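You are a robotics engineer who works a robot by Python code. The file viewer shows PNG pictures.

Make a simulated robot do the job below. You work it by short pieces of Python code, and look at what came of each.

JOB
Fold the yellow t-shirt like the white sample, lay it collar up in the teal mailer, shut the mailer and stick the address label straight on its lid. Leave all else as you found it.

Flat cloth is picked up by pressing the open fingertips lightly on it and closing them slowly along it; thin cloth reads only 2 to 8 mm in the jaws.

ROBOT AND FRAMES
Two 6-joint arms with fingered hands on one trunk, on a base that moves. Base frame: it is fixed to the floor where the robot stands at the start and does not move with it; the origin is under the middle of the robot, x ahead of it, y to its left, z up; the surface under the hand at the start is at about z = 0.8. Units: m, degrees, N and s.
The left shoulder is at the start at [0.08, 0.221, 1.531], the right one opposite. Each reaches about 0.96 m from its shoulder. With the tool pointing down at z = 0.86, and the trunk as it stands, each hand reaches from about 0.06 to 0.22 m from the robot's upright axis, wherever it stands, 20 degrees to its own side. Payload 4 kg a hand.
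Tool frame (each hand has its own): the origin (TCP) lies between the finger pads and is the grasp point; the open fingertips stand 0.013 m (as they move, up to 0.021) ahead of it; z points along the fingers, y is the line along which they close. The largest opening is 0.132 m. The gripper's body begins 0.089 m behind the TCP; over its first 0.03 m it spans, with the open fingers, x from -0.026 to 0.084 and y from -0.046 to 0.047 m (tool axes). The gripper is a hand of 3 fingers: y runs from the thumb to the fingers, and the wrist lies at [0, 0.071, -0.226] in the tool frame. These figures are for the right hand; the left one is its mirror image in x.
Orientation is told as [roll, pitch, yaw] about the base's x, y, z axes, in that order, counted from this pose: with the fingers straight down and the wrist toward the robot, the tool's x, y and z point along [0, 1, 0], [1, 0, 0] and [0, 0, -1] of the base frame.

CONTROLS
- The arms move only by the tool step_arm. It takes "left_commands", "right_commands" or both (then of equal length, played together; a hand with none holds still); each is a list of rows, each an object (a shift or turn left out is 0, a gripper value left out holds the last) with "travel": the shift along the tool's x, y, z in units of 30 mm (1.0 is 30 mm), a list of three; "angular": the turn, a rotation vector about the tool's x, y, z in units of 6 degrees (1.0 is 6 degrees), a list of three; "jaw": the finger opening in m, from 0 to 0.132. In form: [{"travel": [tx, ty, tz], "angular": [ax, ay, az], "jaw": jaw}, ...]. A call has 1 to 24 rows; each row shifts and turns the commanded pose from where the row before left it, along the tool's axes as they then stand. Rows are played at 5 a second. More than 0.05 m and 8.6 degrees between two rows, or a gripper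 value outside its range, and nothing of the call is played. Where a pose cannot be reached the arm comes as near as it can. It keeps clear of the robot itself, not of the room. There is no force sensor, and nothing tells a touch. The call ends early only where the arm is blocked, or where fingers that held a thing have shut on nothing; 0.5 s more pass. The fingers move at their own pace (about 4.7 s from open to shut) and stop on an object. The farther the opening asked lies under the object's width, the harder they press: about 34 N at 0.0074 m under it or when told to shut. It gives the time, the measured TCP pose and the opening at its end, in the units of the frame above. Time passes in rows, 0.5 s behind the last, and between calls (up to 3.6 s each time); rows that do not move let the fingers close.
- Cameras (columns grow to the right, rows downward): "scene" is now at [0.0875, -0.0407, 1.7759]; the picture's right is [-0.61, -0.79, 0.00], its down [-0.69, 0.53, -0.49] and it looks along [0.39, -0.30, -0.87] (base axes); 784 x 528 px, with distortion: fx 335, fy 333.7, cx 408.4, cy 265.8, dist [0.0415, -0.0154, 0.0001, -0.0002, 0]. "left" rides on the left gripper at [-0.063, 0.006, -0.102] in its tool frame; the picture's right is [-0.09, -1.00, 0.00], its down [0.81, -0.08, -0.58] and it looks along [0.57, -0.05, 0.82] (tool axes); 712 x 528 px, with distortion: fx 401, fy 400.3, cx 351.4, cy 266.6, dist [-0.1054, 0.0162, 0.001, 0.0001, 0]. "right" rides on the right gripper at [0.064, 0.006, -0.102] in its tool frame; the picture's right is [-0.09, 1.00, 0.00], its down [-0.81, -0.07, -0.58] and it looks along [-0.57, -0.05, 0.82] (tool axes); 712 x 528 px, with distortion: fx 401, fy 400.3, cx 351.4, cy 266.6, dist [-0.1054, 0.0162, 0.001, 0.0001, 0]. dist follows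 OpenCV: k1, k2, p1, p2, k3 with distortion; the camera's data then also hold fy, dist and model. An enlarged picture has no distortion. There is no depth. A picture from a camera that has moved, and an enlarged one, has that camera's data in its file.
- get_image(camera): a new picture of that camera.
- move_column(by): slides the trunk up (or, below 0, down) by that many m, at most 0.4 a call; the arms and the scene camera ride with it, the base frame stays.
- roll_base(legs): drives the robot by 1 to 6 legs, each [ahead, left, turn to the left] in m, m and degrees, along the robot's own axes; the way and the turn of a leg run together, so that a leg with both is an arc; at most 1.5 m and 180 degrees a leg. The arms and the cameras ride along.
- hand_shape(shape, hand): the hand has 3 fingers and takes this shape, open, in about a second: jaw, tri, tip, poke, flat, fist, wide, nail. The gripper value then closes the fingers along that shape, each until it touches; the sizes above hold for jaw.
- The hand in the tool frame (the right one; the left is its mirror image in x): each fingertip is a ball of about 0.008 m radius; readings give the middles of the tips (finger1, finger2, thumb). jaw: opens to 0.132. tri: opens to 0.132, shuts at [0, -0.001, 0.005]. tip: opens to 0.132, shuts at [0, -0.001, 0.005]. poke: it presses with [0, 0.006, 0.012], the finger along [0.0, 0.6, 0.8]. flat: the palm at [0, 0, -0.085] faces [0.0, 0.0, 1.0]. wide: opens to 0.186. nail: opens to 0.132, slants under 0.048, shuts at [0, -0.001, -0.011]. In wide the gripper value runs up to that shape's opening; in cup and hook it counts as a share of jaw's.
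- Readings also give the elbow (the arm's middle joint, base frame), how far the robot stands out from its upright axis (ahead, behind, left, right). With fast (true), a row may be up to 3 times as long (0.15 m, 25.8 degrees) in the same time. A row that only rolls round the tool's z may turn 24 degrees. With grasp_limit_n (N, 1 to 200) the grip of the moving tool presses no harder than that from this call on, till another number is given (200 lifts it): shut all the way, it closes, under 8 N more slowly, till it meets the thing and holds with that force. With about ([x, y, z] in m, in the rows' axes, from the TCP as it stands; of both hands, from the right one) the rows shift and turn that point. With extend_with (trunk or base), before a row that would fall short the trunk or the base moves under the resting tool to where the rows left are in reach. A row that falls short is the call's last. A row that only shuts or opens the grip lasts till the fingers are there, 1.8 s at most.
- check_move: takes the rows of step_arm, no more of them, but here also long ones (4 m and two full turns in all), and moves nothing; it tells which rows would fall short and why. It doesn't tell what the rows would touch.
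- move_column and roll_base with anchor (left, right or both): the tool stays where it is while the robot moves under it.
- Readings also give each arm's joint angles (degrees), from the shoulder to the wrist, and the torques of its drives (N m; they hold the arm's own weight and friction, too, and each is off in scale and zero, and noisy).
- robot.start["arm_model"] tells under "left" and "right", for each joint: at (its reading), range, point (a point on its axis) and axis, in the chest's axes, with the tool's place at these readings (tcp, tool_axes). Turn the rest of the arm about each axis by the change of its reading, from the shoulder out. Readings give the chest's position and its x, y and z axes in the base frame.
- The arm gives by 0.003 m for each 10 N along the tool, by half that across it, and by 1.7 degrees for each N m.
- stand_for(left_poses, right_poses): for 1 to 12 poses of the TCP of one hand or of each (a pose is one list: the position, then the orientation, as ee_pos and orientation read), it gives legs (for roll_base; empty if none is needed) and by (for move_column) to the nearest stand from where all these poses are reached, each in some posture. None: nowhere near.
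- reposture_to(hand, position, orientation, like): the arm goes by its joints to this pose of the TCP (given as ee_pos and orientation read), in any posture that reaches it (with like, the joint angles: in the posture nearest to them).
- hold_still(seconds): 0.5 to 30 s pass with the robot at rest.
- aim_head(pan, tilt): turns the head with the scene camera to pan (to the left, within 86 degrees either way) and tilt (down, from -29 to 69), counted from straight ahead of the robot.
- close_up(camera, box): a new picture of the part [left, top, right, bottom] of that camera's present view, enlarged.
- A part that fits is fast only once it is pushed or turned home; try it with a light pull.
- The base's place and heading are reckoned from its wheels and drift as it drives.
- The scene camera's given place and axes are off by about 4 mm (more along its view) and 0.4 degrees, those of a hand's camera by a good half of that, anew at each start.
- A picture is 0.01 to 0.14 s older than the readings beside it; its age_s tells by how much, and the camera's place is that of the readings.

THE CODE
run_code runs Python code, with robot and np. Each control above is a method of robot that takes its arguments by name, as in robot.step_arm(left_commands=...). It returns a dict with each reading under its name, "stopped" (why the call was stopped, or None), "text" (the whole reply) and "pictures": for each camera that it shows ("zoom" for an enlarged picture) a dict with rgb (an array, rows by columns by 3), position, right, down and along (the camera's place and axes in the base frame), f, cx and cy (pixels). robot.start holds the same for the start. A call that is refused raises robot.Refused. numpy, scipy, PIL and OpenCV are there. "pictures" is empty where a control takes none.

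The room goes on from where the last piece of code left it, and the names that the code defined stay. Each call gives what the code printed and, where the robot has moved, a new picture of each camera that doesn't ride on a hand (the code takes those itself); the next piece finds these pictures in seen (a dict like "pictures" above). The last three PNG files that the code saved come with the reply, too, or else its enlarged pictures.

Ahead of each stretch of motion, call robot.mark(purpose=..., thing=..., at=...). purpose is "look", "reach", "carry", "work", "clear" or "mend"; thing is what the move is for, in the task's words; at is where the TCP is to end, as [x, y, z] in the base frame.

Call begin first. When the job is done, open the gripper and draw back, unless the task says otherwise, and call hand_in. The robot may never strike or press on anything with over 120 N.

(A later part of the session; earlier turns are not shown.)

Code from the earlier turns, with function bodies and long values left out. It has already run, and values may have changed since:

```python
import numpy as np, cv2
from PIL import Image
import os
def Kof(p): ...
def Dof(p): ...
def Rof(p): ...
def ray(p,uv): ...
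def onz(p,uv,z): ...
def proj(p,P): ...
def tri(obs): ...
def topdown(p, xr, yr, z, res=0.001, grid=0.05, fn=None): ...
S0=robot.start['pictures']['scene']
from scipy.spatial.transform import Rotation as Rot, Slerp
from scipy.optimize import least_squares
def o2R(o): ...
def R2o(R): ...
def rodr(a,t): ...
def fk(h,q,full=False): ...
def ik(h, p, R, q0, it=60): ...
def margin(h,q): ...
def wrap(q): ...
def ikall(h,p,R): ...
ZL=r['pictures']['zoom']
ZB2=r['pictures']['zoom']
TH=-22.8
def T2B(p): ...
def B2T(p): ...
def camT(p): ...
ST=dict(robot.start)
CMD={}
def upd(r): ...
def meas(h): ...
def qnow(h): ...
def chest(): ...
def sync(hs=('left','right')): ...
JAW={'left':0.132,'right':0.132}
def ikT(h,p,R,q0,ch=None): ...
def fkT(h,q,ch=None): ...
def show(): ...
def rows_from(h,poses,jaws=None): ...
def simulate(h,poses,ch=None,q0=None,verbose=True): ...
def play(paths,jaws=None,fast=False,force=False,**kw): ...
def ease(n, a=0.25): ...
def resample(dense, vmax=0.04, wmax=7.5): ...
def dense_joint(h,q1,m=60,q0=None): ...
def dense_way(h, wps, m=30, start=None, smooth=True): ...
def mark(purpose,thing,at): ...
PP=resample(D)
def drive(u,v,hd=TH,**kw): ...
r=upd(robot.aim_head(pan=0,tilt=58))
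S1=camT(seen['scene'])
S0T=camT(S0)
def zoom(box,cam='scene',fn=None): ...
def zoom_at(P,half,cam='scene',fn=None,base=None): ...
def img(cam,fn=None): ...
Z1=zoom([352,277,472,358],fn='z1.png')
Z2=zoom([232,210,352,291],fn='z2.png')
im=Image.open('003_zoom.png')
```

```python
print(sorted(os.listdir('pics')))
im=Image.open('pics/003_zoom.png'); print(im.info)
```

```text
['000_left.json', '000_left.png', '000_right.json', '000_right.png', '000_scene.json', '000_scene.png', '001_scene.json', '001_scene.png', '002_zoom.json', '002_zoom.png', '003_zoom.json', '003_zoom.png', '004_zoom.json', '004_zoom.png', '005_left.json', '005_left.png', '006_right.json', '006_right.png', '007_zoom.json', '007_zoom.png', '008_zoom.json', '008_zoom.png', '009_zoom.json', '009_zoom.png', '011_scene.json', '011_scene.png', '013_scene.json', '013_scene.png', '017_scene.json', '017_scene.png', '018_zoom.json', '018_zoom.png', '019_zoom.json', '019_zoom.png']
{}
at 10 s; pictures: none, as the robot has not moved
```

```python
import json
print(open('pics/003_zoom.json').read())
def loadpic(n):
    d=json.load(open('pics/%s.json'%n)); d={k:(np.array(v) if isinstance(v,list) else v) for k,v in d.items()}
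    d['rgb']=np.array(Image.open('pics/%s.png'%n).convert('RGB')); return camT(d)
Z0=loadpic('003_zoom'); Z0s=loadpic('002_zoom')
for nm,a,b in (('hemcorner',(497,195),(565,215)),('sleeve?',(335,149),(380,112)),('top',(451,84),(462,51)),('right',(578,259),(614,316)),('low',(205,409),(162,393)),('tip',(250,447),(219,457))):
    X,res=tri([(Z0,a),(Z1,b)]); print(nm,np.round(X,3),res)
for nm,a,b in (('collarL',(268,200),(345,151)),('collarR',(415,172),(524,153)),('corner',(476,186),(594,188))):
    X,res=tri([(Z0s,a),(Z2,b)]); print(nm,np.round(X,3),res)
print(tri([(Z0s,(160,102)),(S1,(262,208.5))]))
print(tri([(S0T,(137,9)),(S1,(545,37))]))
def enh(p,fn,box=None,scale=2):
    g=cv2.cvtColor(np.ascontiguousarray(p['rgb']),cv2.COLOR_RGB2LAB)
    g[...,0]=cv2.createCLAHE(3.0,(6,6)).apply(g[...,0]); o=cv2.cvtColor(g,cv2.COLOR_LAB2RGB)
    if box: o=o[box[1]:box[3],box[0]:box[2]]
    o=cv2.resize(o,None,fx=scale,fy=scale,interpolation=cv2.INTER_CUBIC); Image.fromarray(o).save(fn)
enh(Z1,'e1.png',(140,30,640,500),2); enh(Z0,'e0.png',(150,60,620,470),2)
```

```text
{"position": [0.0875, -0.0407, 1.7759], "right": [-0.6097, -0.7926, 0.0016], "down": [-0.6911, 0.5307, -0.4907], "along": [0.3881, -0.3003, -0.8713], "f": 1691.0, "cx": 1401.7, "cy": 4.1, "age_s": 0.024}
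hemcorner [0.611 0.41  0.853] [array([-0.1, -3.1]), array([-0.6,  4. ])]
sleeve? [0.657 0.496 0.868] [array([-0.1, -2.5]), array([-0.5,  3.1])]
top [0.717 0.454 0.817] [array([-0.2, -2.8]), array([-0.6,  3.5])]
right [0.582 0.384 0.805] [array([-0. , -2.3]), array([-0.5,  2.9])]
low [0.543 0.597 0.803] [array([ 0.2, -2.8]), array([-0.7,  3.5])]
tip [0.512 0.569 0.805] [array([ 0.2, -2.7]), array([-0.6,  3.3])]
collarL [0.929 0.946 0.813] [array([-0.4, -2.8]), array([-0.5,  3.7])]
collarR [0.931 0.847 0.81 ] [array([-0.4, -2.8]), array([-0.5,  3.8])]
corner [0.912 0.807 0.802] [array([-0.4, -2.9]), array([-0.6,  3.9])]
(array([1.06170491, 1.06436101, 0.79630467]), [array([-0.3, -1.2]), array([-0. ,  0.3])])
(array([0.8437737 , 0.26507743, 1.48744171]), [array([-0.2, -0.4]), array([-0.1,  0.3])])
at 10 s; pictures: e1.png, e0.png
```

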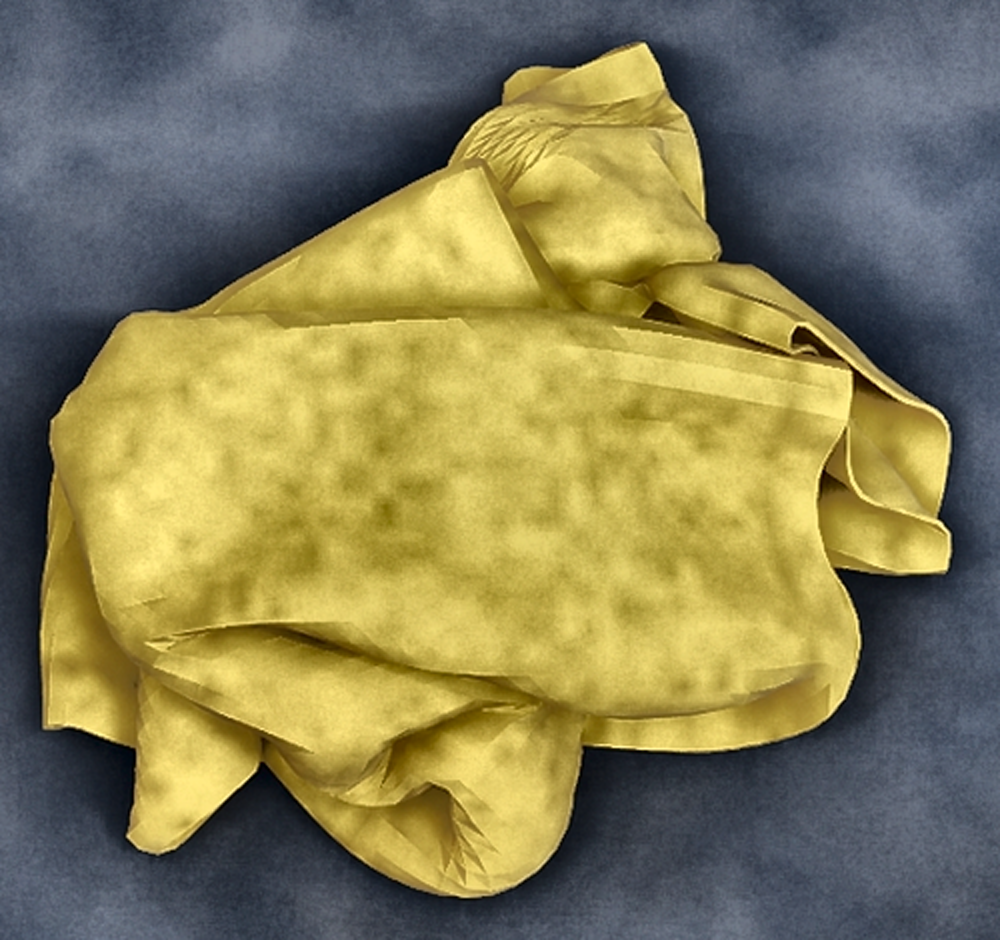

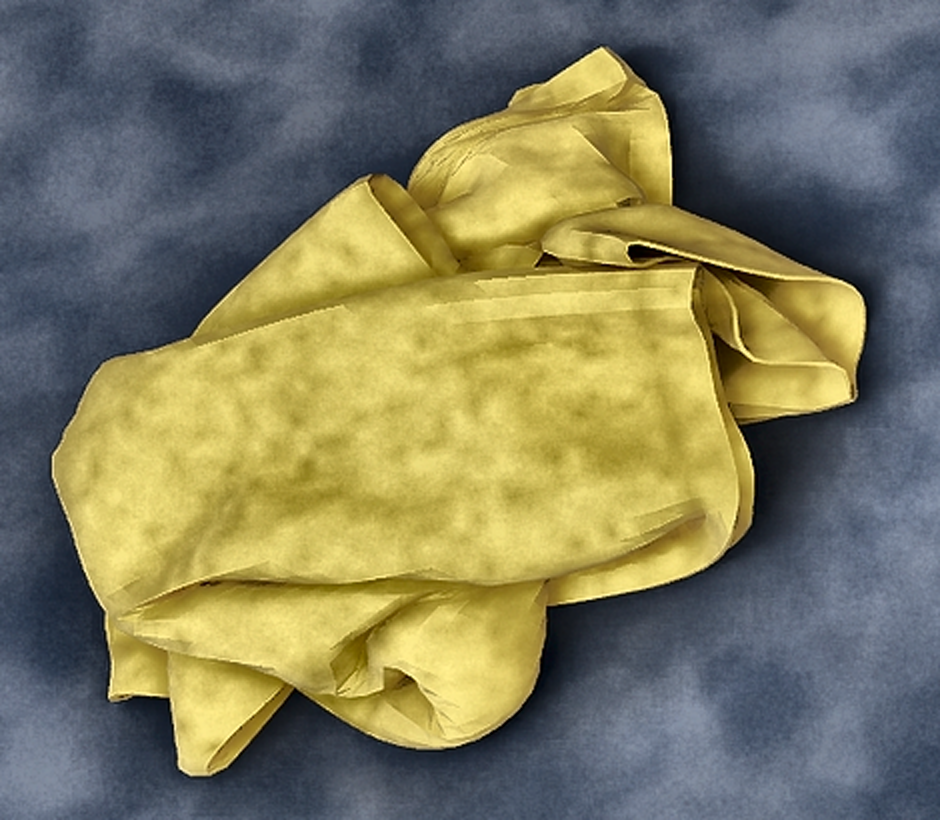

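```python
L1=img('left','left.png'); R1=img('right','right.png')
for zc in (1.53,1.45,1.40,1.35):
  print('chest z',zc)
  for z in (0.81,0.95):
   for yaw in (-90,-135,-165):
    s=''
    for x in np.arange(0.25,0.86,0.05):
        sols=ikall('right',np.array([x,-0.12,z-zc]),o2R([0,0,yaw]))
        s+=' %4d'%(margin('right',sols[0]) if sols else -99)
    print(z,'%5d'%yaw,s)
```

```text
chest z 1.53
0.81   -90    38   41   39   38   38   40   43   10  -99  -99  -99  -99  -99
0.81  -135    31   37   40   42   43   45   48   45  -99  -99  -99  -99  -99
0.81  -165    33   15    3   -3   -7   -4   -2    0    5  -99  -99  -99  -99
0.95   -90    21   24   22   20   20   21   22   25   29   19  -99  -99  -99
0.95  -135    18   21   26   29   30   32   33   35   37   41   17  -99  -99
0.95  -165    18    8    0   -4   -7   -5   -3   -2    0    0    3  -99  -99
chest z 1.45
0.81   -90    32   32   29   28   28   28   30   34   31  -99  -99  -99  -99
0.81  -135    24   30   32   34   35   36   38   40   44   30  -99  -99  -99
0.81  -165    25   10    1   -4   -7   -5   -3   -1    0    2  -99  -99  -99
0.95   -90     8   13   11   10   10   11   12   15   19   25  -99  -99  -99
0.95  -135     4    8   14   20   25   26   27   29   31   34   38  -99  -99
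0.95  -165     4    5   -1   -5   -7   -6   -4   -3   -2    0    0    3  -99
chest z 1.4
0.81   -90    23   25   23   22   21   22   23   26   31  -99  -99  -99  -99
0.81  -135    19   23   28   30   31   32   34   36   38   43  -99  -99  -99
0.81  -165    19    8    0   -4   -7   -5   -3   -2    0    1    4  -99  -99
0.95   -90     1    6    4    3    4    5    7    9   13   18   28  -99  -99
0.95  -135    -2    1    7   14   21   23   24   26   28   31   34   27  -99
0.95  -165    -2    1   -1   -5   -7   -6   -4   -3   -2   -1    0    1  -99
chest z 1.35
0.81   -90    14   19   16   15   15   16   17   20   24   31  -99  -99  -99
0.81  -135    11   15   20   26   27   29   30   32   34   37   37  -99  -99
0.81  -165    11    6    0   -4   -7   -6   -4   -2   -1    0    1  -99  -99
0.95   -90    -5   -1   -2   -2   -2    0    1    4    8   13   21  -99  -99
0.95  -135    -9   -4    1    8   16   19   21   23   25   28   31   36  -99
0.95  -165    -9   -5   -2   -5   -7   -6   -5   -4   -3   -1    0    0  -99
at 10 s; pictures: left.png, right.png
```

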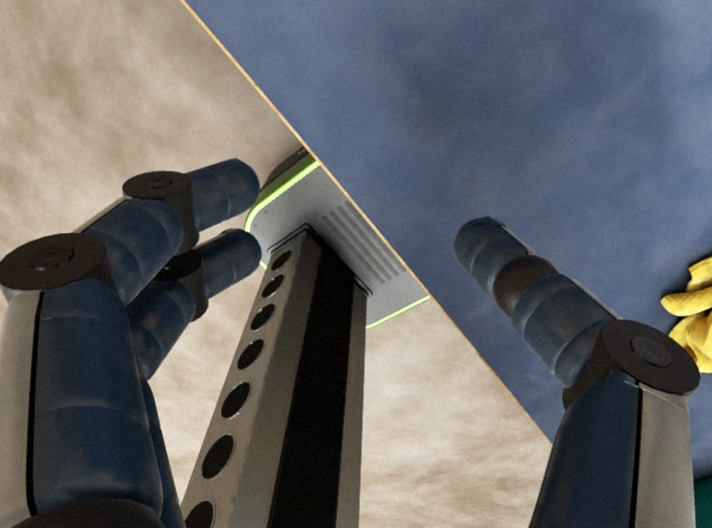

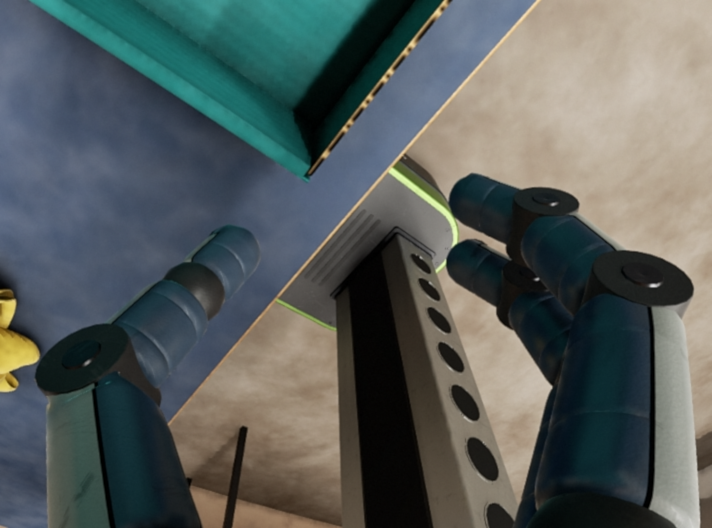

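```python
ZM=zoom([505,235,715,376],fn='zm.png')
ZB2T=camT(ZB2)
def capsule_pts(a,b,r,n=8): return [(a+(b-a)*t,r) for t in np.linspace(0,1,n)]
def body(h,q,ch=None,jaw=0.06):
    c,C=ch or chest(); p,R,pts,axs=fk(h,q,True); p=C@p+c;R=C@R;pts=pts@C.T+c
    s=1 if h=='right' else -1
    S=capsule_pts(pts[2],pts[4],0.055,8)+capsule_pts(pts[4],pts[5],0.05,3)+capsule_pts(pts[5],p+R@[0,0,-0.11],0.045,3)
    S+=[(p+R@[s*0.06,0.005,-0.112],0.032)]
    o=max(jaw/2+0.008,0.045)
    for x in(-0.012,0.012): S+=capsule_pts(p+R@[x,0.035,-0.085],p+R@[x,o,-0.03],0.012,4)+capsule_pts(p+R@[x,o,-0.03],p+R@[x,jaw/2+0.008,0.005],0.009,4)
    S+=capsule_pts(p+R@[0,-0.035,-0.085],p+R@[0,-o,-0.03],0.012,4)+capsule_pts(p+R@[0,-o,-0.03],p+R@[0,-jaw/2-0.008,0.005],0.009,4)
    return np.array([x[0] for x in S]),np.array([x[1] for x in S])
```

```text
at 10 s; pictures: zm.png
```

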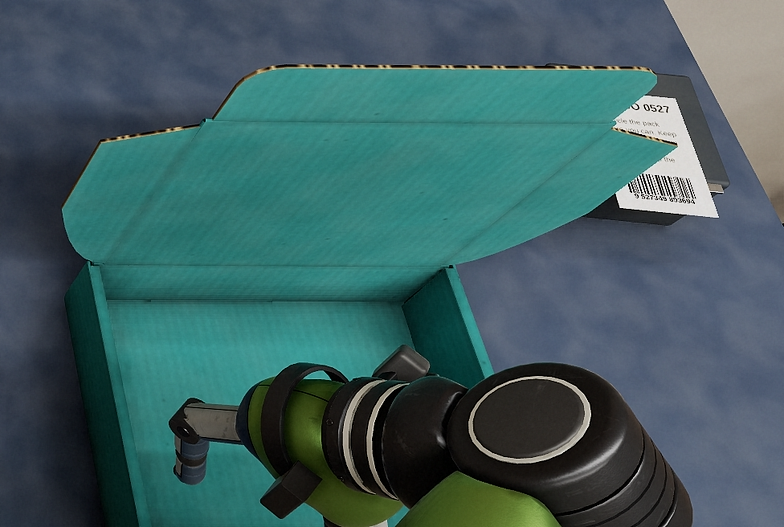

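```python
MP={}
for nm,a,b in (('wingL',(56,302),(101,140)),('wingL2',(109,390),(63,208)),('lidL',(149,251),(205,119)),('lidR',(631,150),(613,121)),('wingR',(731,159),(677,144)),('hingeL',(226,441),(88,263)),('hingeR',(653,345),(455,266)),('flapL',(160,171),(266,67)),('flapR',(595,85),(648,68)),('floorL',(265,484),(107,299)),('floorR',(642,398),(403,302))):
    X,res=tri([(ZB2T,a),(ZM,b)]); MP[nm]=X; print(nm,np.round(X,3),res)
def quad(a,b,c,d,n=12):
    return np.array([(a*(1-s)+b*s)*(1-t)+(d*(1-s)+c*s)*t for s in np.linspace(0,1,n) for t in np.linspace(0,1,n)])
OBS=np.r_[quad(MP['hingeL'],MP['hingeR'],MP['lidR'],MP['lidL']),quad(MP['lidL'],MP['lidR'],MP['flapR'],MP['flapL']),quad(MP['hingeL'],MP['lidL'],MP['wingL'],MP['wingL2'],8)]
hl=MP['hingeL'];OBS=np.r_[OBS,quad(hl,hl+[-0.225,0,0],hl+[-0.225,0,-0.06],hl+[0,0,-0.06],10)]
OBS=np.r_[OBS,quad(np.array([0.78,-0.5,1.44]),np.array([0.78,1.1,1.44]),np.array([1.08,1.1,1.44]),np.array([1.08,-0.5,1.44]),25)]
def clearance(paths,ch=None,obs=None,q0s=None):
    obs=OBS if obs is None else obs
    n=max(len(v) for v in paths.values());Q={}
    for h in('left','right'):
        if h in paths:
            qs=simulate(h,paths[h],ch,q0=(q0s or {}).get(h),verbose=True)[2]; Q[h]=list(qs)+[qs[-1]]*(n-len(qs))
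        else: Q[h]=[(q0s or {}).get(h,qnow(h))]*n
    do=[];ds=[]
    for i in range(n):
        B={h:body(h,Q[h][i],ch,JAW[h]) for h in Q}
        do.append(min((np.linalg.norm(B[h][0][:,None]-obs[None],axis=2)-B[h][1][:,None]).min() for h in paths))
        ds.append((np.linalg.norm(B['left'][0][:,None]-B['right'][0][None],axis=2)-B['left'][1][:,None]-B['right'][1][None]).min())
    print('clear obs %.3f @%d  self %.3f @%d'%(min(do),np.argmin(do),min(ds),np.argmin(ds)))
    return {h:Q[h][-1] for h in Q}
D={'right':dense_way('right',[([0.46,0.30,0.97],[0,0,-132]),([0.60,0.40,0.925],[0,0,-128])]),
   'left':dense_way('left',[([0.46,0.76,0.96],[0,0,136]),([0.53,0.66,0.92],[0,0,135])])}
PP=resample(D); clearance(PP)
```

```text
wingL [0.624 0.199 1.055] [array([-0.3, -2.9]), array([-0.4,  2.3])]
wingL2 [0.621 0.199 0.962] [array([-0.2, -3.4]), array([-0.4,  2.8])]
lidL [0.623 0.14  1.084] [array([-0.3, -2.8]), array([-0.4,  2.3])]
lidR [ 0.625 -0.127  1.082] [array([-0.1, -2.1]), array([-0.4,  1.7])]
wingR [ 0.623 -0.186  1.056] [array([-0.1, -1.7]), array([-0.3,  1.4])]
hingeL [0.623 0.152 0.866] [array([-0.1, -1.8]), array([-0.2,  1.5])]
hingeR [ 0.621 -0.138  0.869] [array([-0.1, -1.3]), array([-0.2,  1.1])]
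flapL [0.631 0.119 1.135] [array([-0. , -0.2]), array([-0. ,  0.2])]
flapR [ 0.625 -0.108  1.143] [array([-0.2, -2.6]), array([-0.6,  2.1])]
floorL [0.6   0.134 0.843] [array([-0.3, -5. ]), array([-0.5,  4.1])]
floorR [ 0.618 -0.129  0.804] [array([-0.1, -1.6]), array([-0.2,  1.3])]
left n 11 margin 16.4 ikerr 0.0000 qend [ -2. -11. 105.  29. -66. 132.] maxdq 6.3
right n 11 margin 16.8 ikerr 0.0000 qend [-10.   2.  93.  28. -66. 133.] maxdq 8.8
clear obs 0.095 @0  self 0.179 @10
at 10 s; pictures: none, as the robot has not moved
```

```python
mark('reach','yellow t-shirt',[0.60,0.40,0.925])
r=play(PP,jaws={'left':0.045,'right':0.045}); show()
L2=img('left','left.png'); R2=img('right','right.png')
print(proj(R2,[0.611,0.41,0.853]),proj(L2,[[0.543,0.597,0.803],[0.512,0.569,0.805]]))
```

```text
left [0.4368 0.7949 0.9667] [  0.5  -0.8 136.3] gap 0.0452 q [ 29.3 -20.  121.   37.4 -88.5 110.2] err [-93.2 134.9  46.7]
right [0.4285 0.2388 0.9723] [  -0.2   -1.2 -133.8] gap 0.0447 q [ 22.7 -23.6 124.5  35.9 -85.7 113.6] err [-171.5 -161.2   47.3]
t 12.2 chest [0.092 0.498 1.531] stopped None
[[-55.87585357 165.4322715 ]] [[615.08595251 232.13191295]
 [591.01416714 275.14991447]]
at 12 s; pictures: scene, left.png, right.png
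```

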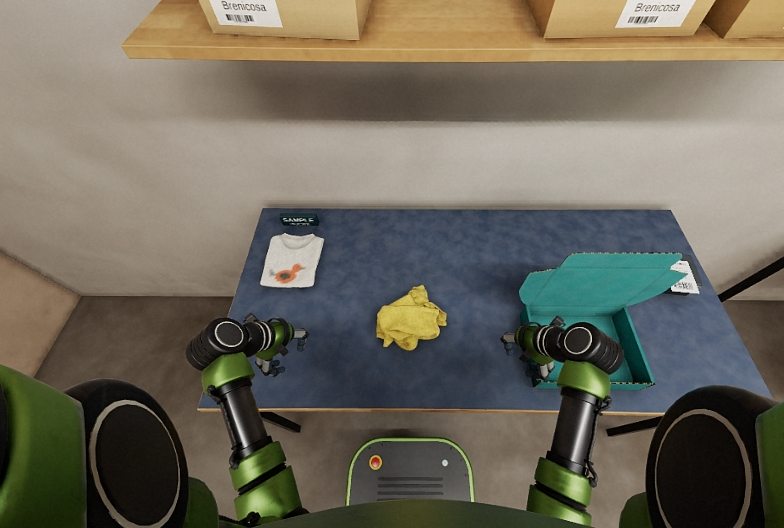

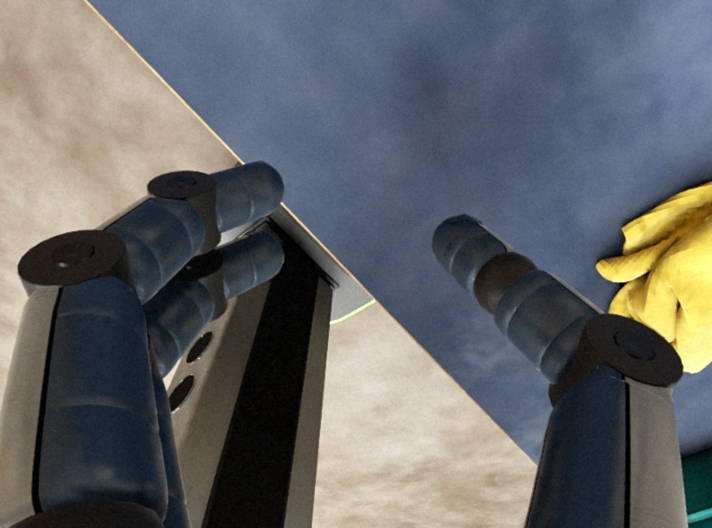

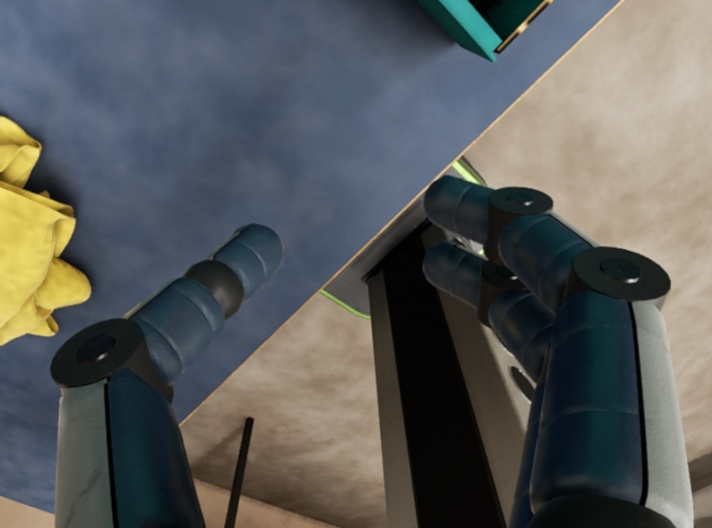

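```python
print(r['text']); print([k for k in r if k not in robot.start])
sync()
D={'right':dense_way('right',[([0.60,0.40,0.925],[0,0,-128])]),
   'left':dense_way('left',[([0.53,0.66,0.92],[0,0,135])])}
PP=resample(D); clearance(PP)
print(robot.check_move(left_commands=rows_from('left',PP['left']),right_commands=rows_from('right',PP['right']))['text'])
```

```text
t: 12.2
left_ee_pos: [0.7107, 0.5635, 0.9667]
left_orientation: [0.5, -0.8, 113.5]
left_finger_gap: 0.0452
left_shape: jaw
left_fingertips: [[-0.0117, 0.0303, 0.0047], [0.0124, 0.0297, 0.0053], [-0.0004, -0.0312, 0.0039]]
left_joint angles: [29.3, -20.0, 0.0, 121.0, 37.4, -88.5, 110.2]
left_joint torques: [-0.21, 2.46, 0.14, 7.82, 0.42, 0.17, -0.06]
left_elbow: [0.344, 0.586, 1.166]
right_ee_pos: [0.4876, 0.0541, 0.9723]
right_orientation: [-0.2, -1.2, -156.6]
right_finger_gap: 0.0447
right_shape: jaw
right_fingertips: [[0.0122, 0.0299, 0.0052], [-0.0114, 0.0299, 0.0044], [-0.0002, -0.0311, 0.0037]]
right_joint angles: [22.7, -23.6, 0.0, 124.5, 35.9, -85.7, 113.6]
right_joint torques: [-0.14, 1.18, 0.76, 4.22, 0.49, 0.38, 0.17]
right_elbow: [0.185, 0.271, 1.172]
right hand out of reach, approached as far as the arm can: row 4 (row 4: the arm would meet the robot's body; short by 0.013 m and 0.0 degrees)
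left joints allow a turn about the tool's z of: [40.0, -20.0]
right joints allow a turn about the tool's z of: [0.0, -40.0]
trunk travel left (down, up): [-0.784, 0.056]
robot x, y, heading: [0.2758, 0.4198, -22.8]
stands out: [0.41, 0.29, 0.41, 0.37]
chest position: [0.2781, 0.4236, 1.531]
chest axes: [[0.9232, -0.3844, -0.0007], [0.3844, 0.9232, 0.0], [0.0007, -0.0002, 1.0]]
head pan, tilt: [0.1, 58.0]
['right hand out of reach, approached as far as the arm can', "left joints allow a turn about the tool's z of", "right joints allow a turn about the tool's z of"]
left n 7 margin 27.4 ikerr 0.0000 qend [ -2. -11. 105.  29. -66. 132.] maxdq 5.7
right n 7 margin 24.8 ikerr 0.0000 qend [-10.   2.  93.  28. -66. 133.] maxdq 7.1
clear obs 0.072 @2  self 0.179 @6
every row is in reach
left fingertips at the last pose, as now bent (base frame): [[0.745, 0.436, 0.915], [0.723, 0.427, 0.915], [0.757, 0.375, 0.916]]
right fingertips at the last pose, as now bent (base frame): [[0.687, 0.111, 0.92], [0.676, 0.132, 0.92], [0.735, 0.151, 0.921]]
at 12 s; pictures: scene
```

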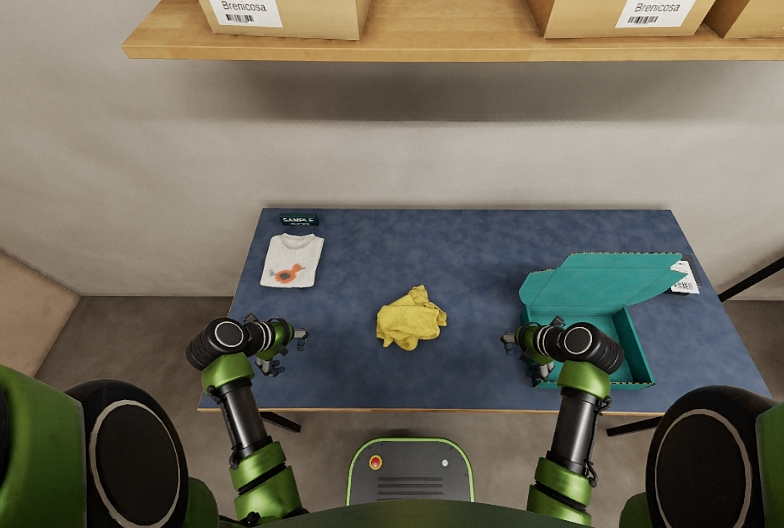

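```python
def precheck(paths):
    n=max(len(v) for v in paths.values())
    paths={h:list(v)+[v[-1]]*(n-len(v)) for h,v in paths.items()}
    idx=np.unique(np.round(np.linspace(0,n-1,min(n,24))).astype(int))
    t=robot.check_move(**{h+'_commands':rows_from(h,[paths[h][i] for i in idx]) for h in paths})['text']
    ok=t.startswith('every row is in reach')
    if not ok: print('CHECK:',t[:700])
    return ok
def play(paths,jaws=None,fast=False,force=False,**kw):
    jaws=jaws or {}
    n=max(len(v) for v in paths.values())
    paths={h:list(v)+[v[-1]]*(n-len(v)) for h,v in paths.items()}
    J={}
    for h in paths:
        j=jaws.get(h)
        if j is None: J[h]=[None]*n
        elif np.isscalar(j): J[h]=[j]*n
        else: J[h]=list(j)+[j[-1]]*(n-len(j))
    if not precheck(paths) and not force: raise RuntimeError('path not in reach')
    k=int(np.ceil(n/24)); cuts=np.round(np.linspace(0,n,k+1)).astype(int)
    for a,b in zip(cuts[:-1],cuts[1:]):
        args={h+'_commands':rows_from(h,paths[h][a:b],J[h][a:b]) for h in paths}
        if fast: args['fast']=True
        r=upd(robot.step_arm(**args,**kw))
        extra=[k for k in r if k not in robot.start and 'joints allow' not in k]
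        for k_ in extra: print('NOTE',k_,':',r[k_])
        if r['stopped'] or any('out of reach' in k_ for k_ in extra):
            print('STOPPED',r['stopped']); sync(list(paths)); show(); raise RuntimeError('move ended early')
        for h in paths:
            CMD[h]=paths[h][b-1]
            if J[h][b-1] is not None: JAW[h]=J[h][b-1]
    return r
mark('reach','yellow t-shirt',[0.60,0.40,0.925])
r=play(PP); show()
L2=img('left','left.png'); R2=img('right','right.png')
print(proj(R2,[0.611,0.41,0.853]),proj(L2,[[0.543,0.597,0.803],[0.512,0.569,0.805]]))
```

```text
left [0.5307 0.6609 0.9193] [ -0.2  -0.2 134.8] gap 0.0452 q [ -1.9 -11.1 105.7  28.6 -66.2 131.5] err [ 0.7  0.9 -0.7]
right [0.5992 0.4002 0.9254] [  -0.2    0.  -128.2] gap 0.0447 q [ -9.7   1.   94.5  28.1 -66.3 133.4] err [-0.8  0.2  0.4]
t 14.2 chest [0.093 0.498 1.531] stopped None
[[319.0079057  157.77091057]] [[437.14782761 201.1771439 ]
 [421.2686501  259.97986793]]
at 14 s; pictures: scene, left.png, right.png
```

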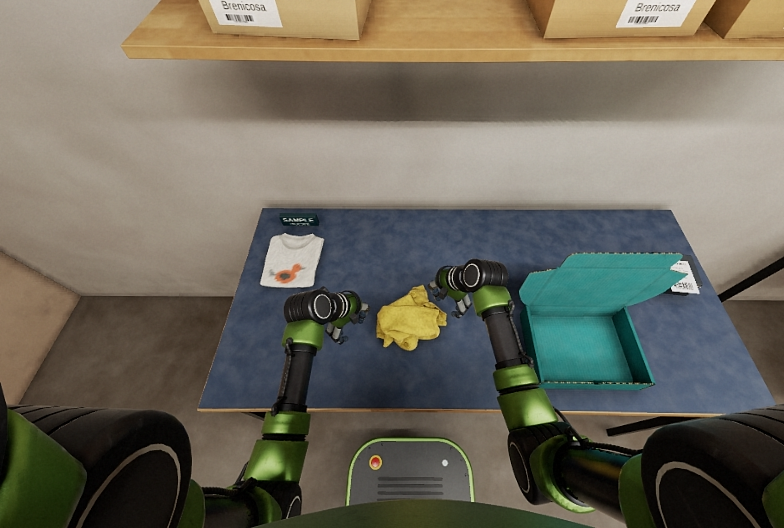

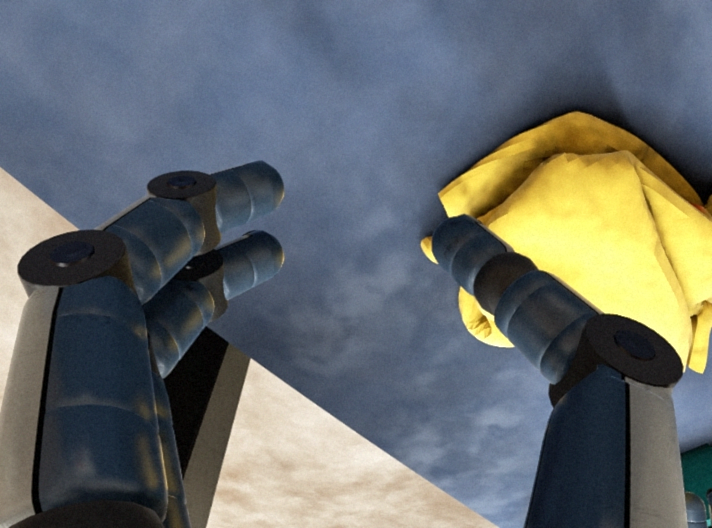

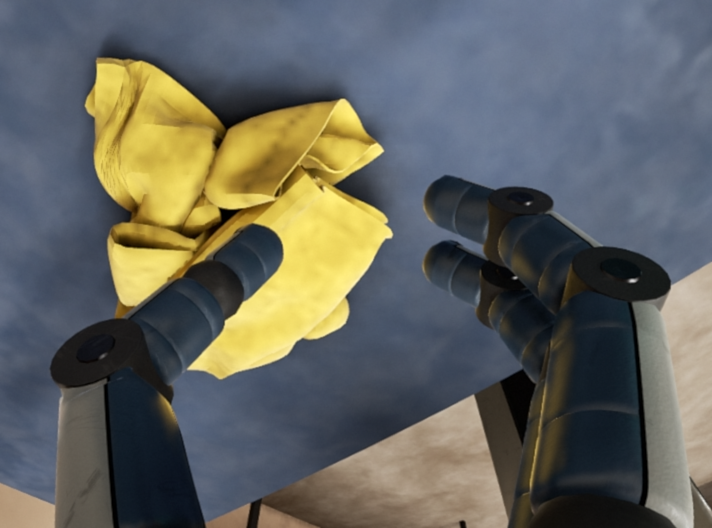

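```python
ZR=zoom([70,40,420,300],'right','zr.png')
ZLf=zoom([400,95,680,303],'left','zl.png')
S2=img('scene'); Z3=zoom([352,277,472,358])
```

```text
at 14 s; pictures: zr.png, zl.png
```

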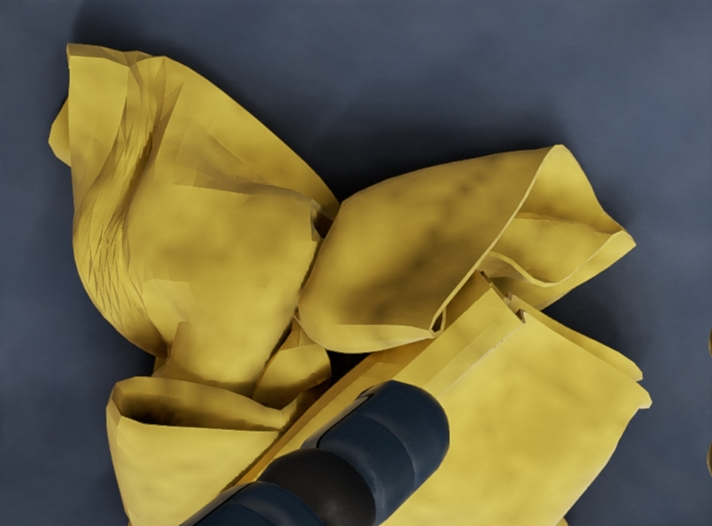

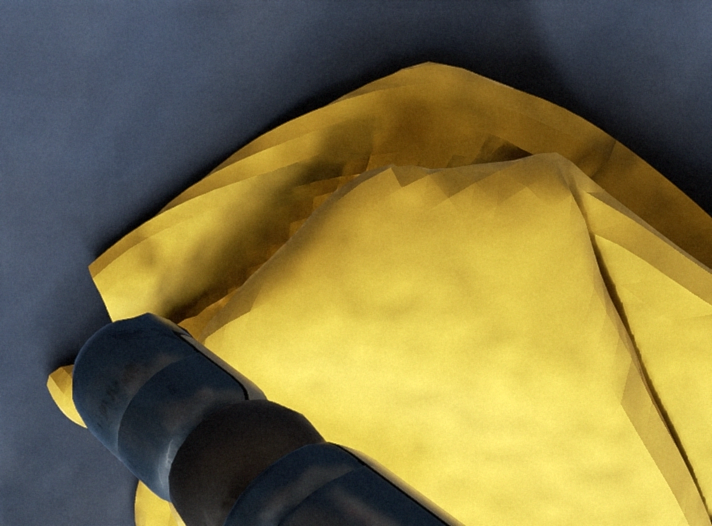

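```python
for nm,obs in (('A',[(Z3,(565,215)),(ZR,(480,272))]),('A',[(Z3,(565,215)),(ZR,(491,288))]),('A2',[(Z3,(566,237)),(ZR,(524,323))]),('sleevetip',[(Z3,(614,316)),(ZR,(635,244))]),('sleevefold',[(Z3,(537,197)),(ZR,(433,330))]),('collartop',[(Z3,(462,51)),(ZR,(67,45))]),('B',[(Z3,(162,393)),(ZLf,(89,266))]),('seam',[(Z3,(167,240)),(ZLf,(392,167))]),('hemknee',[(Z3,(562,378)),(ZR,(651,404))])):
    X,res=tri(obs); print(nm,np.round(X,4),res)
Image.fromarray(cv2.resize(Z3['rgb'][150:420,450:650],None,fx=3.5,fy=3.5,interpolation=cv2.INTER_CUBIC)).save('a.png')
ZRb=zoom([250,130,400,241],'right','zr.png')
```

```text
A [0.6134 0.4135 0.8586] [array([-6.6, -4.9]), array([15.7, -3.2])]
A [0.6105 0.4133 0.8637] [array([-5.3, -3.8]), array([12.4, -2.7])]
A2 [0.5994 0.4136 0.8644] [array([-5.8, -3.8]), array([12.8, -3.1])]
sleevetip [0.5807 0.3895 0.8157] [array([-8.4, -3.4]), array([13.8, -5.4])]
sleevefold [0.6148 0.4264 0.8741] [array([-4.7, -4.2]), array([12.7, -1.9])]
collartop [0.7123 0.4552 0.8309] [array([-0.4, -1.1]), array([3., 1.])]
B [0.5464 0.5976 0.7976] [array([-0.9,  1.2]), array([2.6, 0.2])]
seam [0.6097 0.5951 0.8336] [array([ 0.6, -2. ]), array([-5.4,  1.1])]
hemknee [0.5445 0.4161 0.8313] [array([-7.7, -3.7]), array([12. , -3.9])]
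at 14 s; pictures: a.png, zr.png
```

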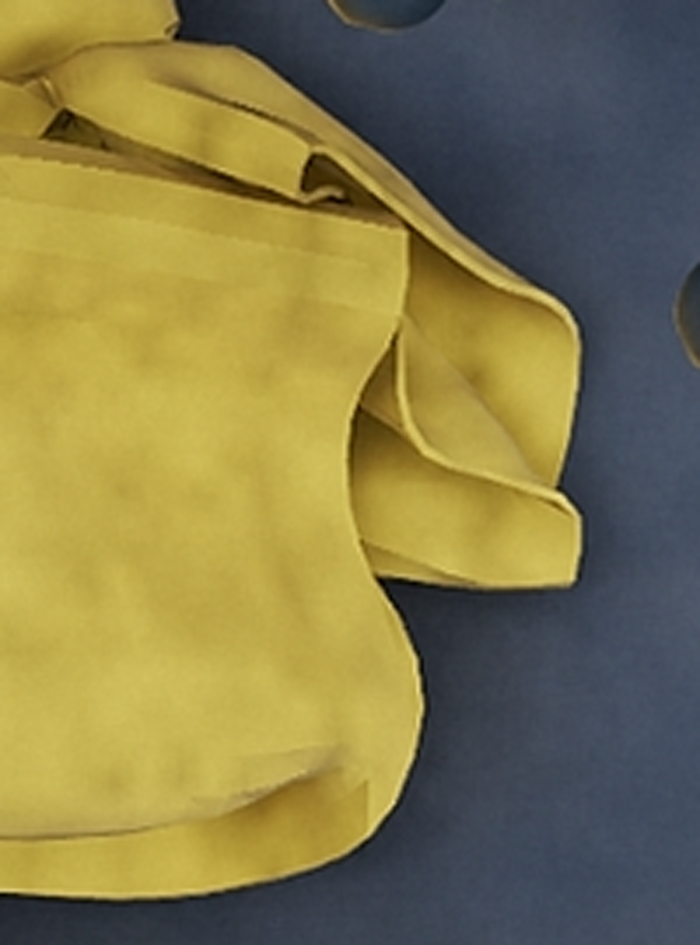

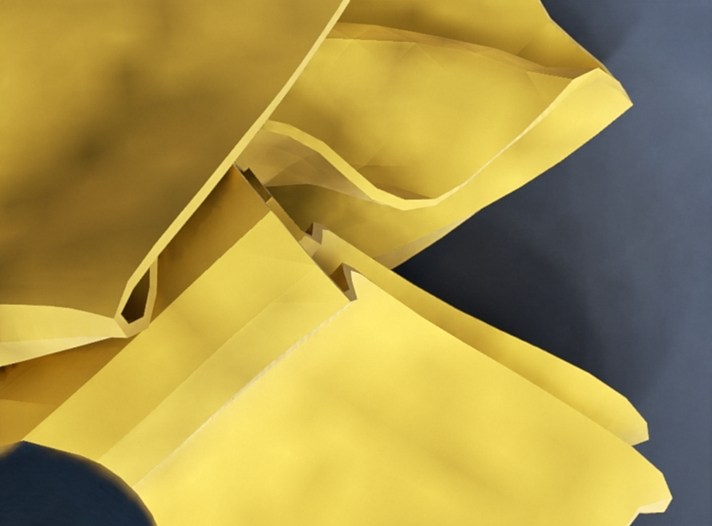

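```python
def tips(h):
    p,R=meas(h); return p+np.array(ST[h+'_fingertips'])@R.T
def overlay(p,pts,fn=None,rad=0.008,col=(255,0,0),im=None):
    im=np.ascontiguousarray(p['rgb']).copy() if im is None else im
    for X in np.array(pts).reshape(-1,3):
        uv=proj(p,X)[0]
        if uv[0]<-5000: continue
        d=(X-p['position'])@p['along']
        c=tuple(int(round(x*8)) for x in uv)
        cv2.circle(im,c,max(8,int(rad/d*p['f']*8)),col,1,cv2.LINE_AA,3); cv2.circle(im,c,8,col,-1,cv2.LINE_AA,3)
    if fn: Image.fromarray(im).save(fn)
    return im
a=overlay(R2,tips('right')); b=overlay(L2,tips('left'))
Image.fromarray(np.r_[cv2.resize(a[140:340,170:550],None,fx=2.5,fy=2.5),cv2.resize(b[130:330,170:550],None,fx=2.5,fy=2.5)]).save('a.png')
za=zoom_at(meas('right')[0],0.08); zb=zoom_at(meas('left')[0],0.08)
overlay(za,tips('right'),'b.png'); overlay(zb,tips('left'),'c.png')
```

```text
at 14 s; pictures: a.png, b.png, c.png
```

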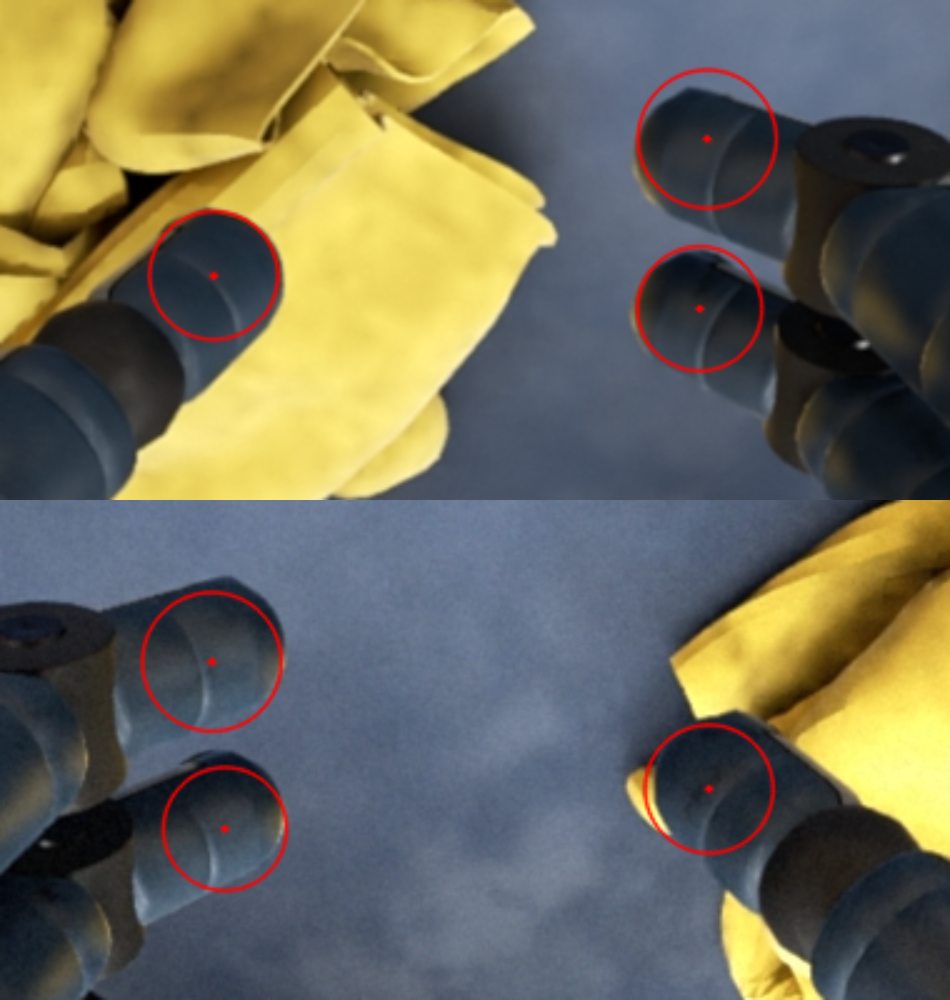

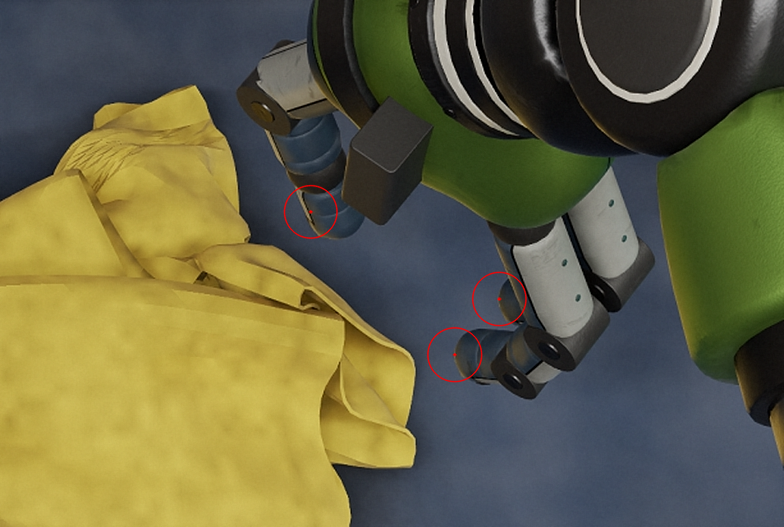

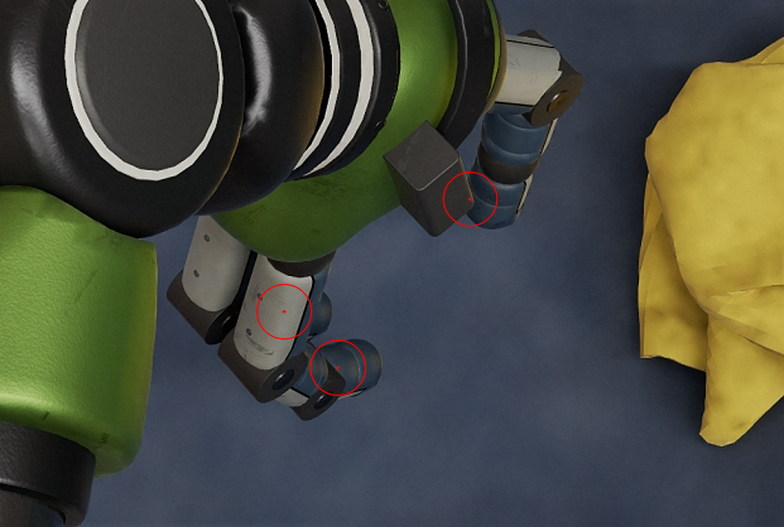

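```python
def corr(p,x):
    q=dict(p);R=Rof(p);R2=R@Rot.from_rotvec(x[3:6]).as_matrix()
    q['position']=p['position']+R@x[:3];q['right'],q['down'],q['along']=R2.T
    return q
tr,tl=tips('right'),tips('left')
KN=[(za,(336,211),tr[2]),(za,(482,355),tr[1]),(zb,(491,202),tl[2]),(zb,(355,366),tl[1])]
FE=[[('s',Z3,(565,215)),('r',ZR,(486,280))],[('s',Z3,(614,316)),('r',ZR,(635,244))],[('s',Z3,(537,197)),('r',ZR,(433,330))],[('s',Z3,(162,393)),('l',ZLf,(89,266))],[('s',Z3,(566,237)),('r',ZR,(524,323))]]
def resid(x):
    cs=dict(s=x[:6],r=x[6:12],l=x[12:18]);out=[x[:3]/[0.004,0.004,0.006],x[3:6]/0.007,x[6:9]/0.001,x[9:12]/0.004,x[12:15]/0.001,x[15:18]/0.004]
    for p,uv,X in KN: out.append((proj(corr(p,cs['s']),X)[0]-uv)/3)
    for f in FE:
        obs=[(corr(p,cs[k]),uv) for k,p,uv in f]
        A=np.zeros((3,3));b=np.zeros(3)
        for p,uv in obs:
            d=ray(p,uv)[0];M=np.eye(3)-np.outer(d,d);A+=M;b+=M@p['position']
        X=np.linalg.solve(A,b)
        for p,uv in obs: out.append((proj(p,X)[0]-uv)/3)
    return np.concatenate(out)
sol=least_squares(resid,np.zeros(18),x_scale=0.003);print(np.round(sol.x,4),np.round(sol.fun[18:],1))
CS=sol.x[:6]
def fixs(p): return corr(p,CS)
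def img(cam,fn=None):
    p=camT(robot.get_image(camera=cam)['pictures'][cam])
    if cam=='scene': p=fixs(p)
    if fn: Image.fromarray(p['rgb']).save(fn)
    return p
def zoom(box,cam='scene',fn=None):
    p=camT(robot.close_up(camera=cam,box=[int(round(b)) for b in box])['pictures']['zoom'])
    if cam=='scene': p=fixs(p)
    if fn: Image.fromarray(p['rgb']).save(fn)
    return p
Z3c=fixs(Z3)
for nm,obs in (('A',[(Z3c,(565,215)),(ZR,(486,280))]),('A2',[(Z3c,(566,237)),(ZR,(524,323))]),('sleevetip',[(Z3c,(614,316)),(ZR,(635,244))]),('sleevefold',[(Z3c,(537,197)),(ZR,(433,330))]),('B',[(Z3c,(162,393)),(ZLf,(89,266))]),('hemknee',[(Z3c,(562,378)),(ZR,(651,404))]),('slv',[(Z3c,(567,272)),(ZR,(535,284))]),('hem',[(Z3c,(550,280)),(ZR,(585,365))])):
    X,res=tri(obs); print(nm,np.round(X,4),res)
```

```text
[-0.0019  0.0014  0.0064  0.0007 -0.0054 -0.0004 -0.0001 -0.     -0.0001
  0.0002  0.      0.0001 -0.0006 -0.0001  0.0001  0.0002 -0.0023 -0.0005] [-0.2  0.2 -0.4  0.2 -0.4 -0.9  0.6  0.9 -0.  -0.   0.1 -0.  -0.2 -0.1
  0.4 -0.1  0.1  0.1 -0.1  0.   0.2 -0.3 -0.7 -0.   0.1  0.1 -0.3  0.1]
A [0.6126 0.4182 0.8558] [array([-0., -0.]), array([ 0.1, -0. ])]
A2 [0.5997 0.4183 0.8599] [array([0.4, 0.3]), array([-0.9,  0.2])]
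sleevetip [0.5812 0.3937 0.8124] [array([-0.6, -0.3]), array([ 1. , -0.4])]
sleevefold [0.6155 0.4315 0.8686] [array([0.2, 0.2]), array([-0.6,  0.1])]
B [0.5459 0.6026 0.805 ] [array([ 1.5, -2. ]), array([-4.4, -0.3])]
hemknee [0.5447 0.4204 0.8288] [array([-0.3, -0.1]), array([ 0.4, -0.1])]
slv [0.5965 0.4172 0.8297] [array([-2.7, -1.7]), array([ 5.1, -1.4])]
hem [0.5798 0.422  0.8522] [array([8.8, 4.9]), array([-16.2,   5. ])]
at 14 s; pictures: none, as the robot has not moved
```

```python
def ori(yaw,lean=0,az=0):
    # tool down with this yaw, then fingers leaned by 'lean' degrees toward azimuth az (0=+u, 90=+v)
    a=np.radians(az); axis=np.array([np.sin(a),-np.cos(a),0])
    return Rot.from_rotvec(axis*np.radians(lean)).as_matrix()@o2R([0,0,yaw])
print(ori(-90,15,90)[:,2])
def hold(hs,n=1): return {h:[CMD[h]]*n for h in hs}
def grip(jaws,n=1,**kw):
    r=play(hold(list(jaws),n),jaws=jaws,**kw); return r
RA=ori(-92,15,90)
D={'right':dense_way('right',[([0.587,0.426,0.89],RA),([0.586,0.434,0.853],RA)])}
PP=resample(D,vmax=0.025); clearance(PP)
mark('reach','yellow t-shirt',[0.586,0.434,0.853])
r=play(PP,jaws={'right':0.04}); show()
R3=img('right','right.png'); zoom_at([0.59,0.43,0.85],0.08,fn='a.png')
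```

```text
[ 1.58480958e-17  2.58819045e-01 -9.65925826e-01]
right n 8 margin 32.6 ikerr 0.0000 qend [ -4.   8.  69.  56. -78.  83.] maxdq 8.6
clear obs 0.058 @5  self 0.145 @6
left [0.5308 0.661  0.9192] [ -0.2  -0.2 134.8] gap 0.0452 q [ -1.9 -11.1 105.8  28.6 -66.2 131.5] err [ 0.8  1.  -0.8]
right [0.5862 0.4342 0.8532] [ -0.8  15.  -92.4] gap 0.0406 q [ -3.9   7.3  70.3  56.4 -78.2  83.8] err [0.2 0.2 0.2]
t 16.4 chest [0.094 0.498 1.531] stopped None
at 16 s; pictures: scene, right.png, a.png
```

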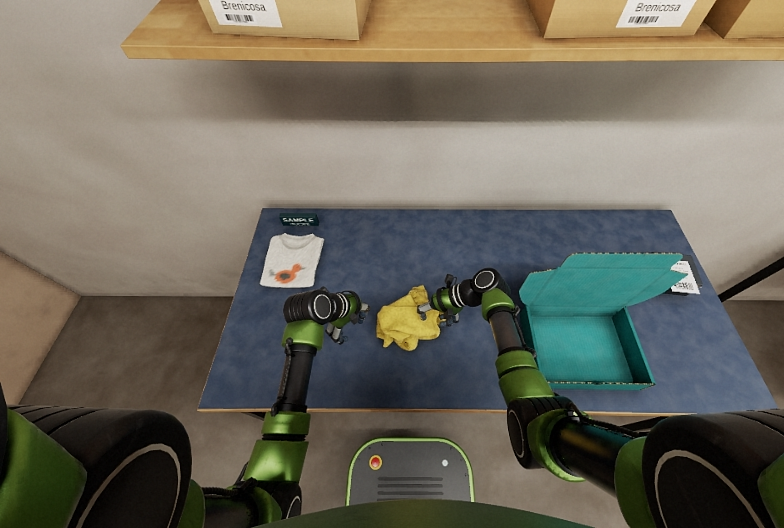

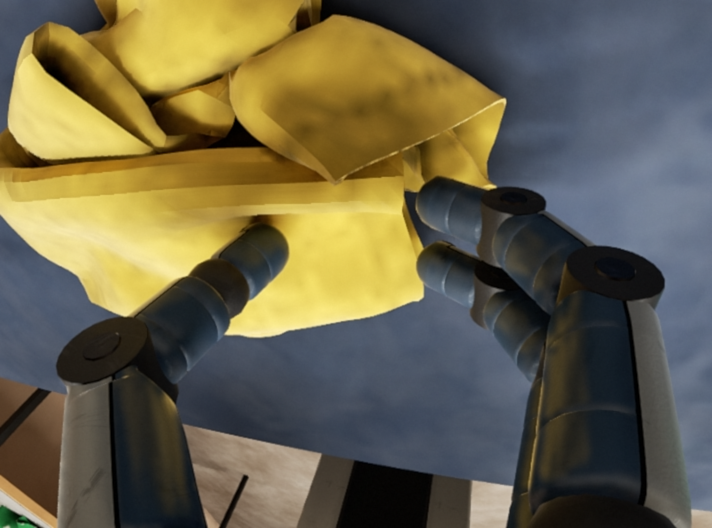

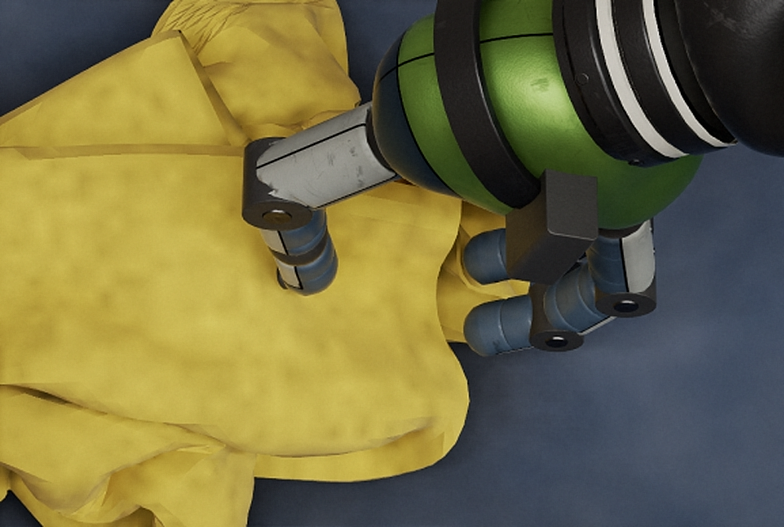

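```python
mark('reach','yellow t-shirt',[0.586,0.434,0.853])
r=grip({'right':0.0},2); show(); print(ST['right_fingertips'])
R3=img('right','right.png'); zoom_at([0.59,0.43,0.85],0.08,fn='a.png')
```

```text
left [0.531  0.6611 0.9191] [ -0.2  -0.2 134.8] gap 0.0452 q [ -1.9 -11.1 105.8  28.6 -66.2 131.5] err [ 1.   1.1 -0.9]
right [0.5862 0.4341 0.8533] [ -0.8  15.  -92.4] gap 0.0 q [ -3.9   7.3  70.4  56.4 -78.2  83.9] err [0.2 0.1 0.3]
t 18.9 chest [0.094 0.498 1.531] stopped None
[[0.0119, 0.0017, 0.0046], [-0.0116, -0.0082, 0.0007], [0.0001, 0.0047, -0.0003]]
at 19 s; pictures: scene, right.png, a.png
```

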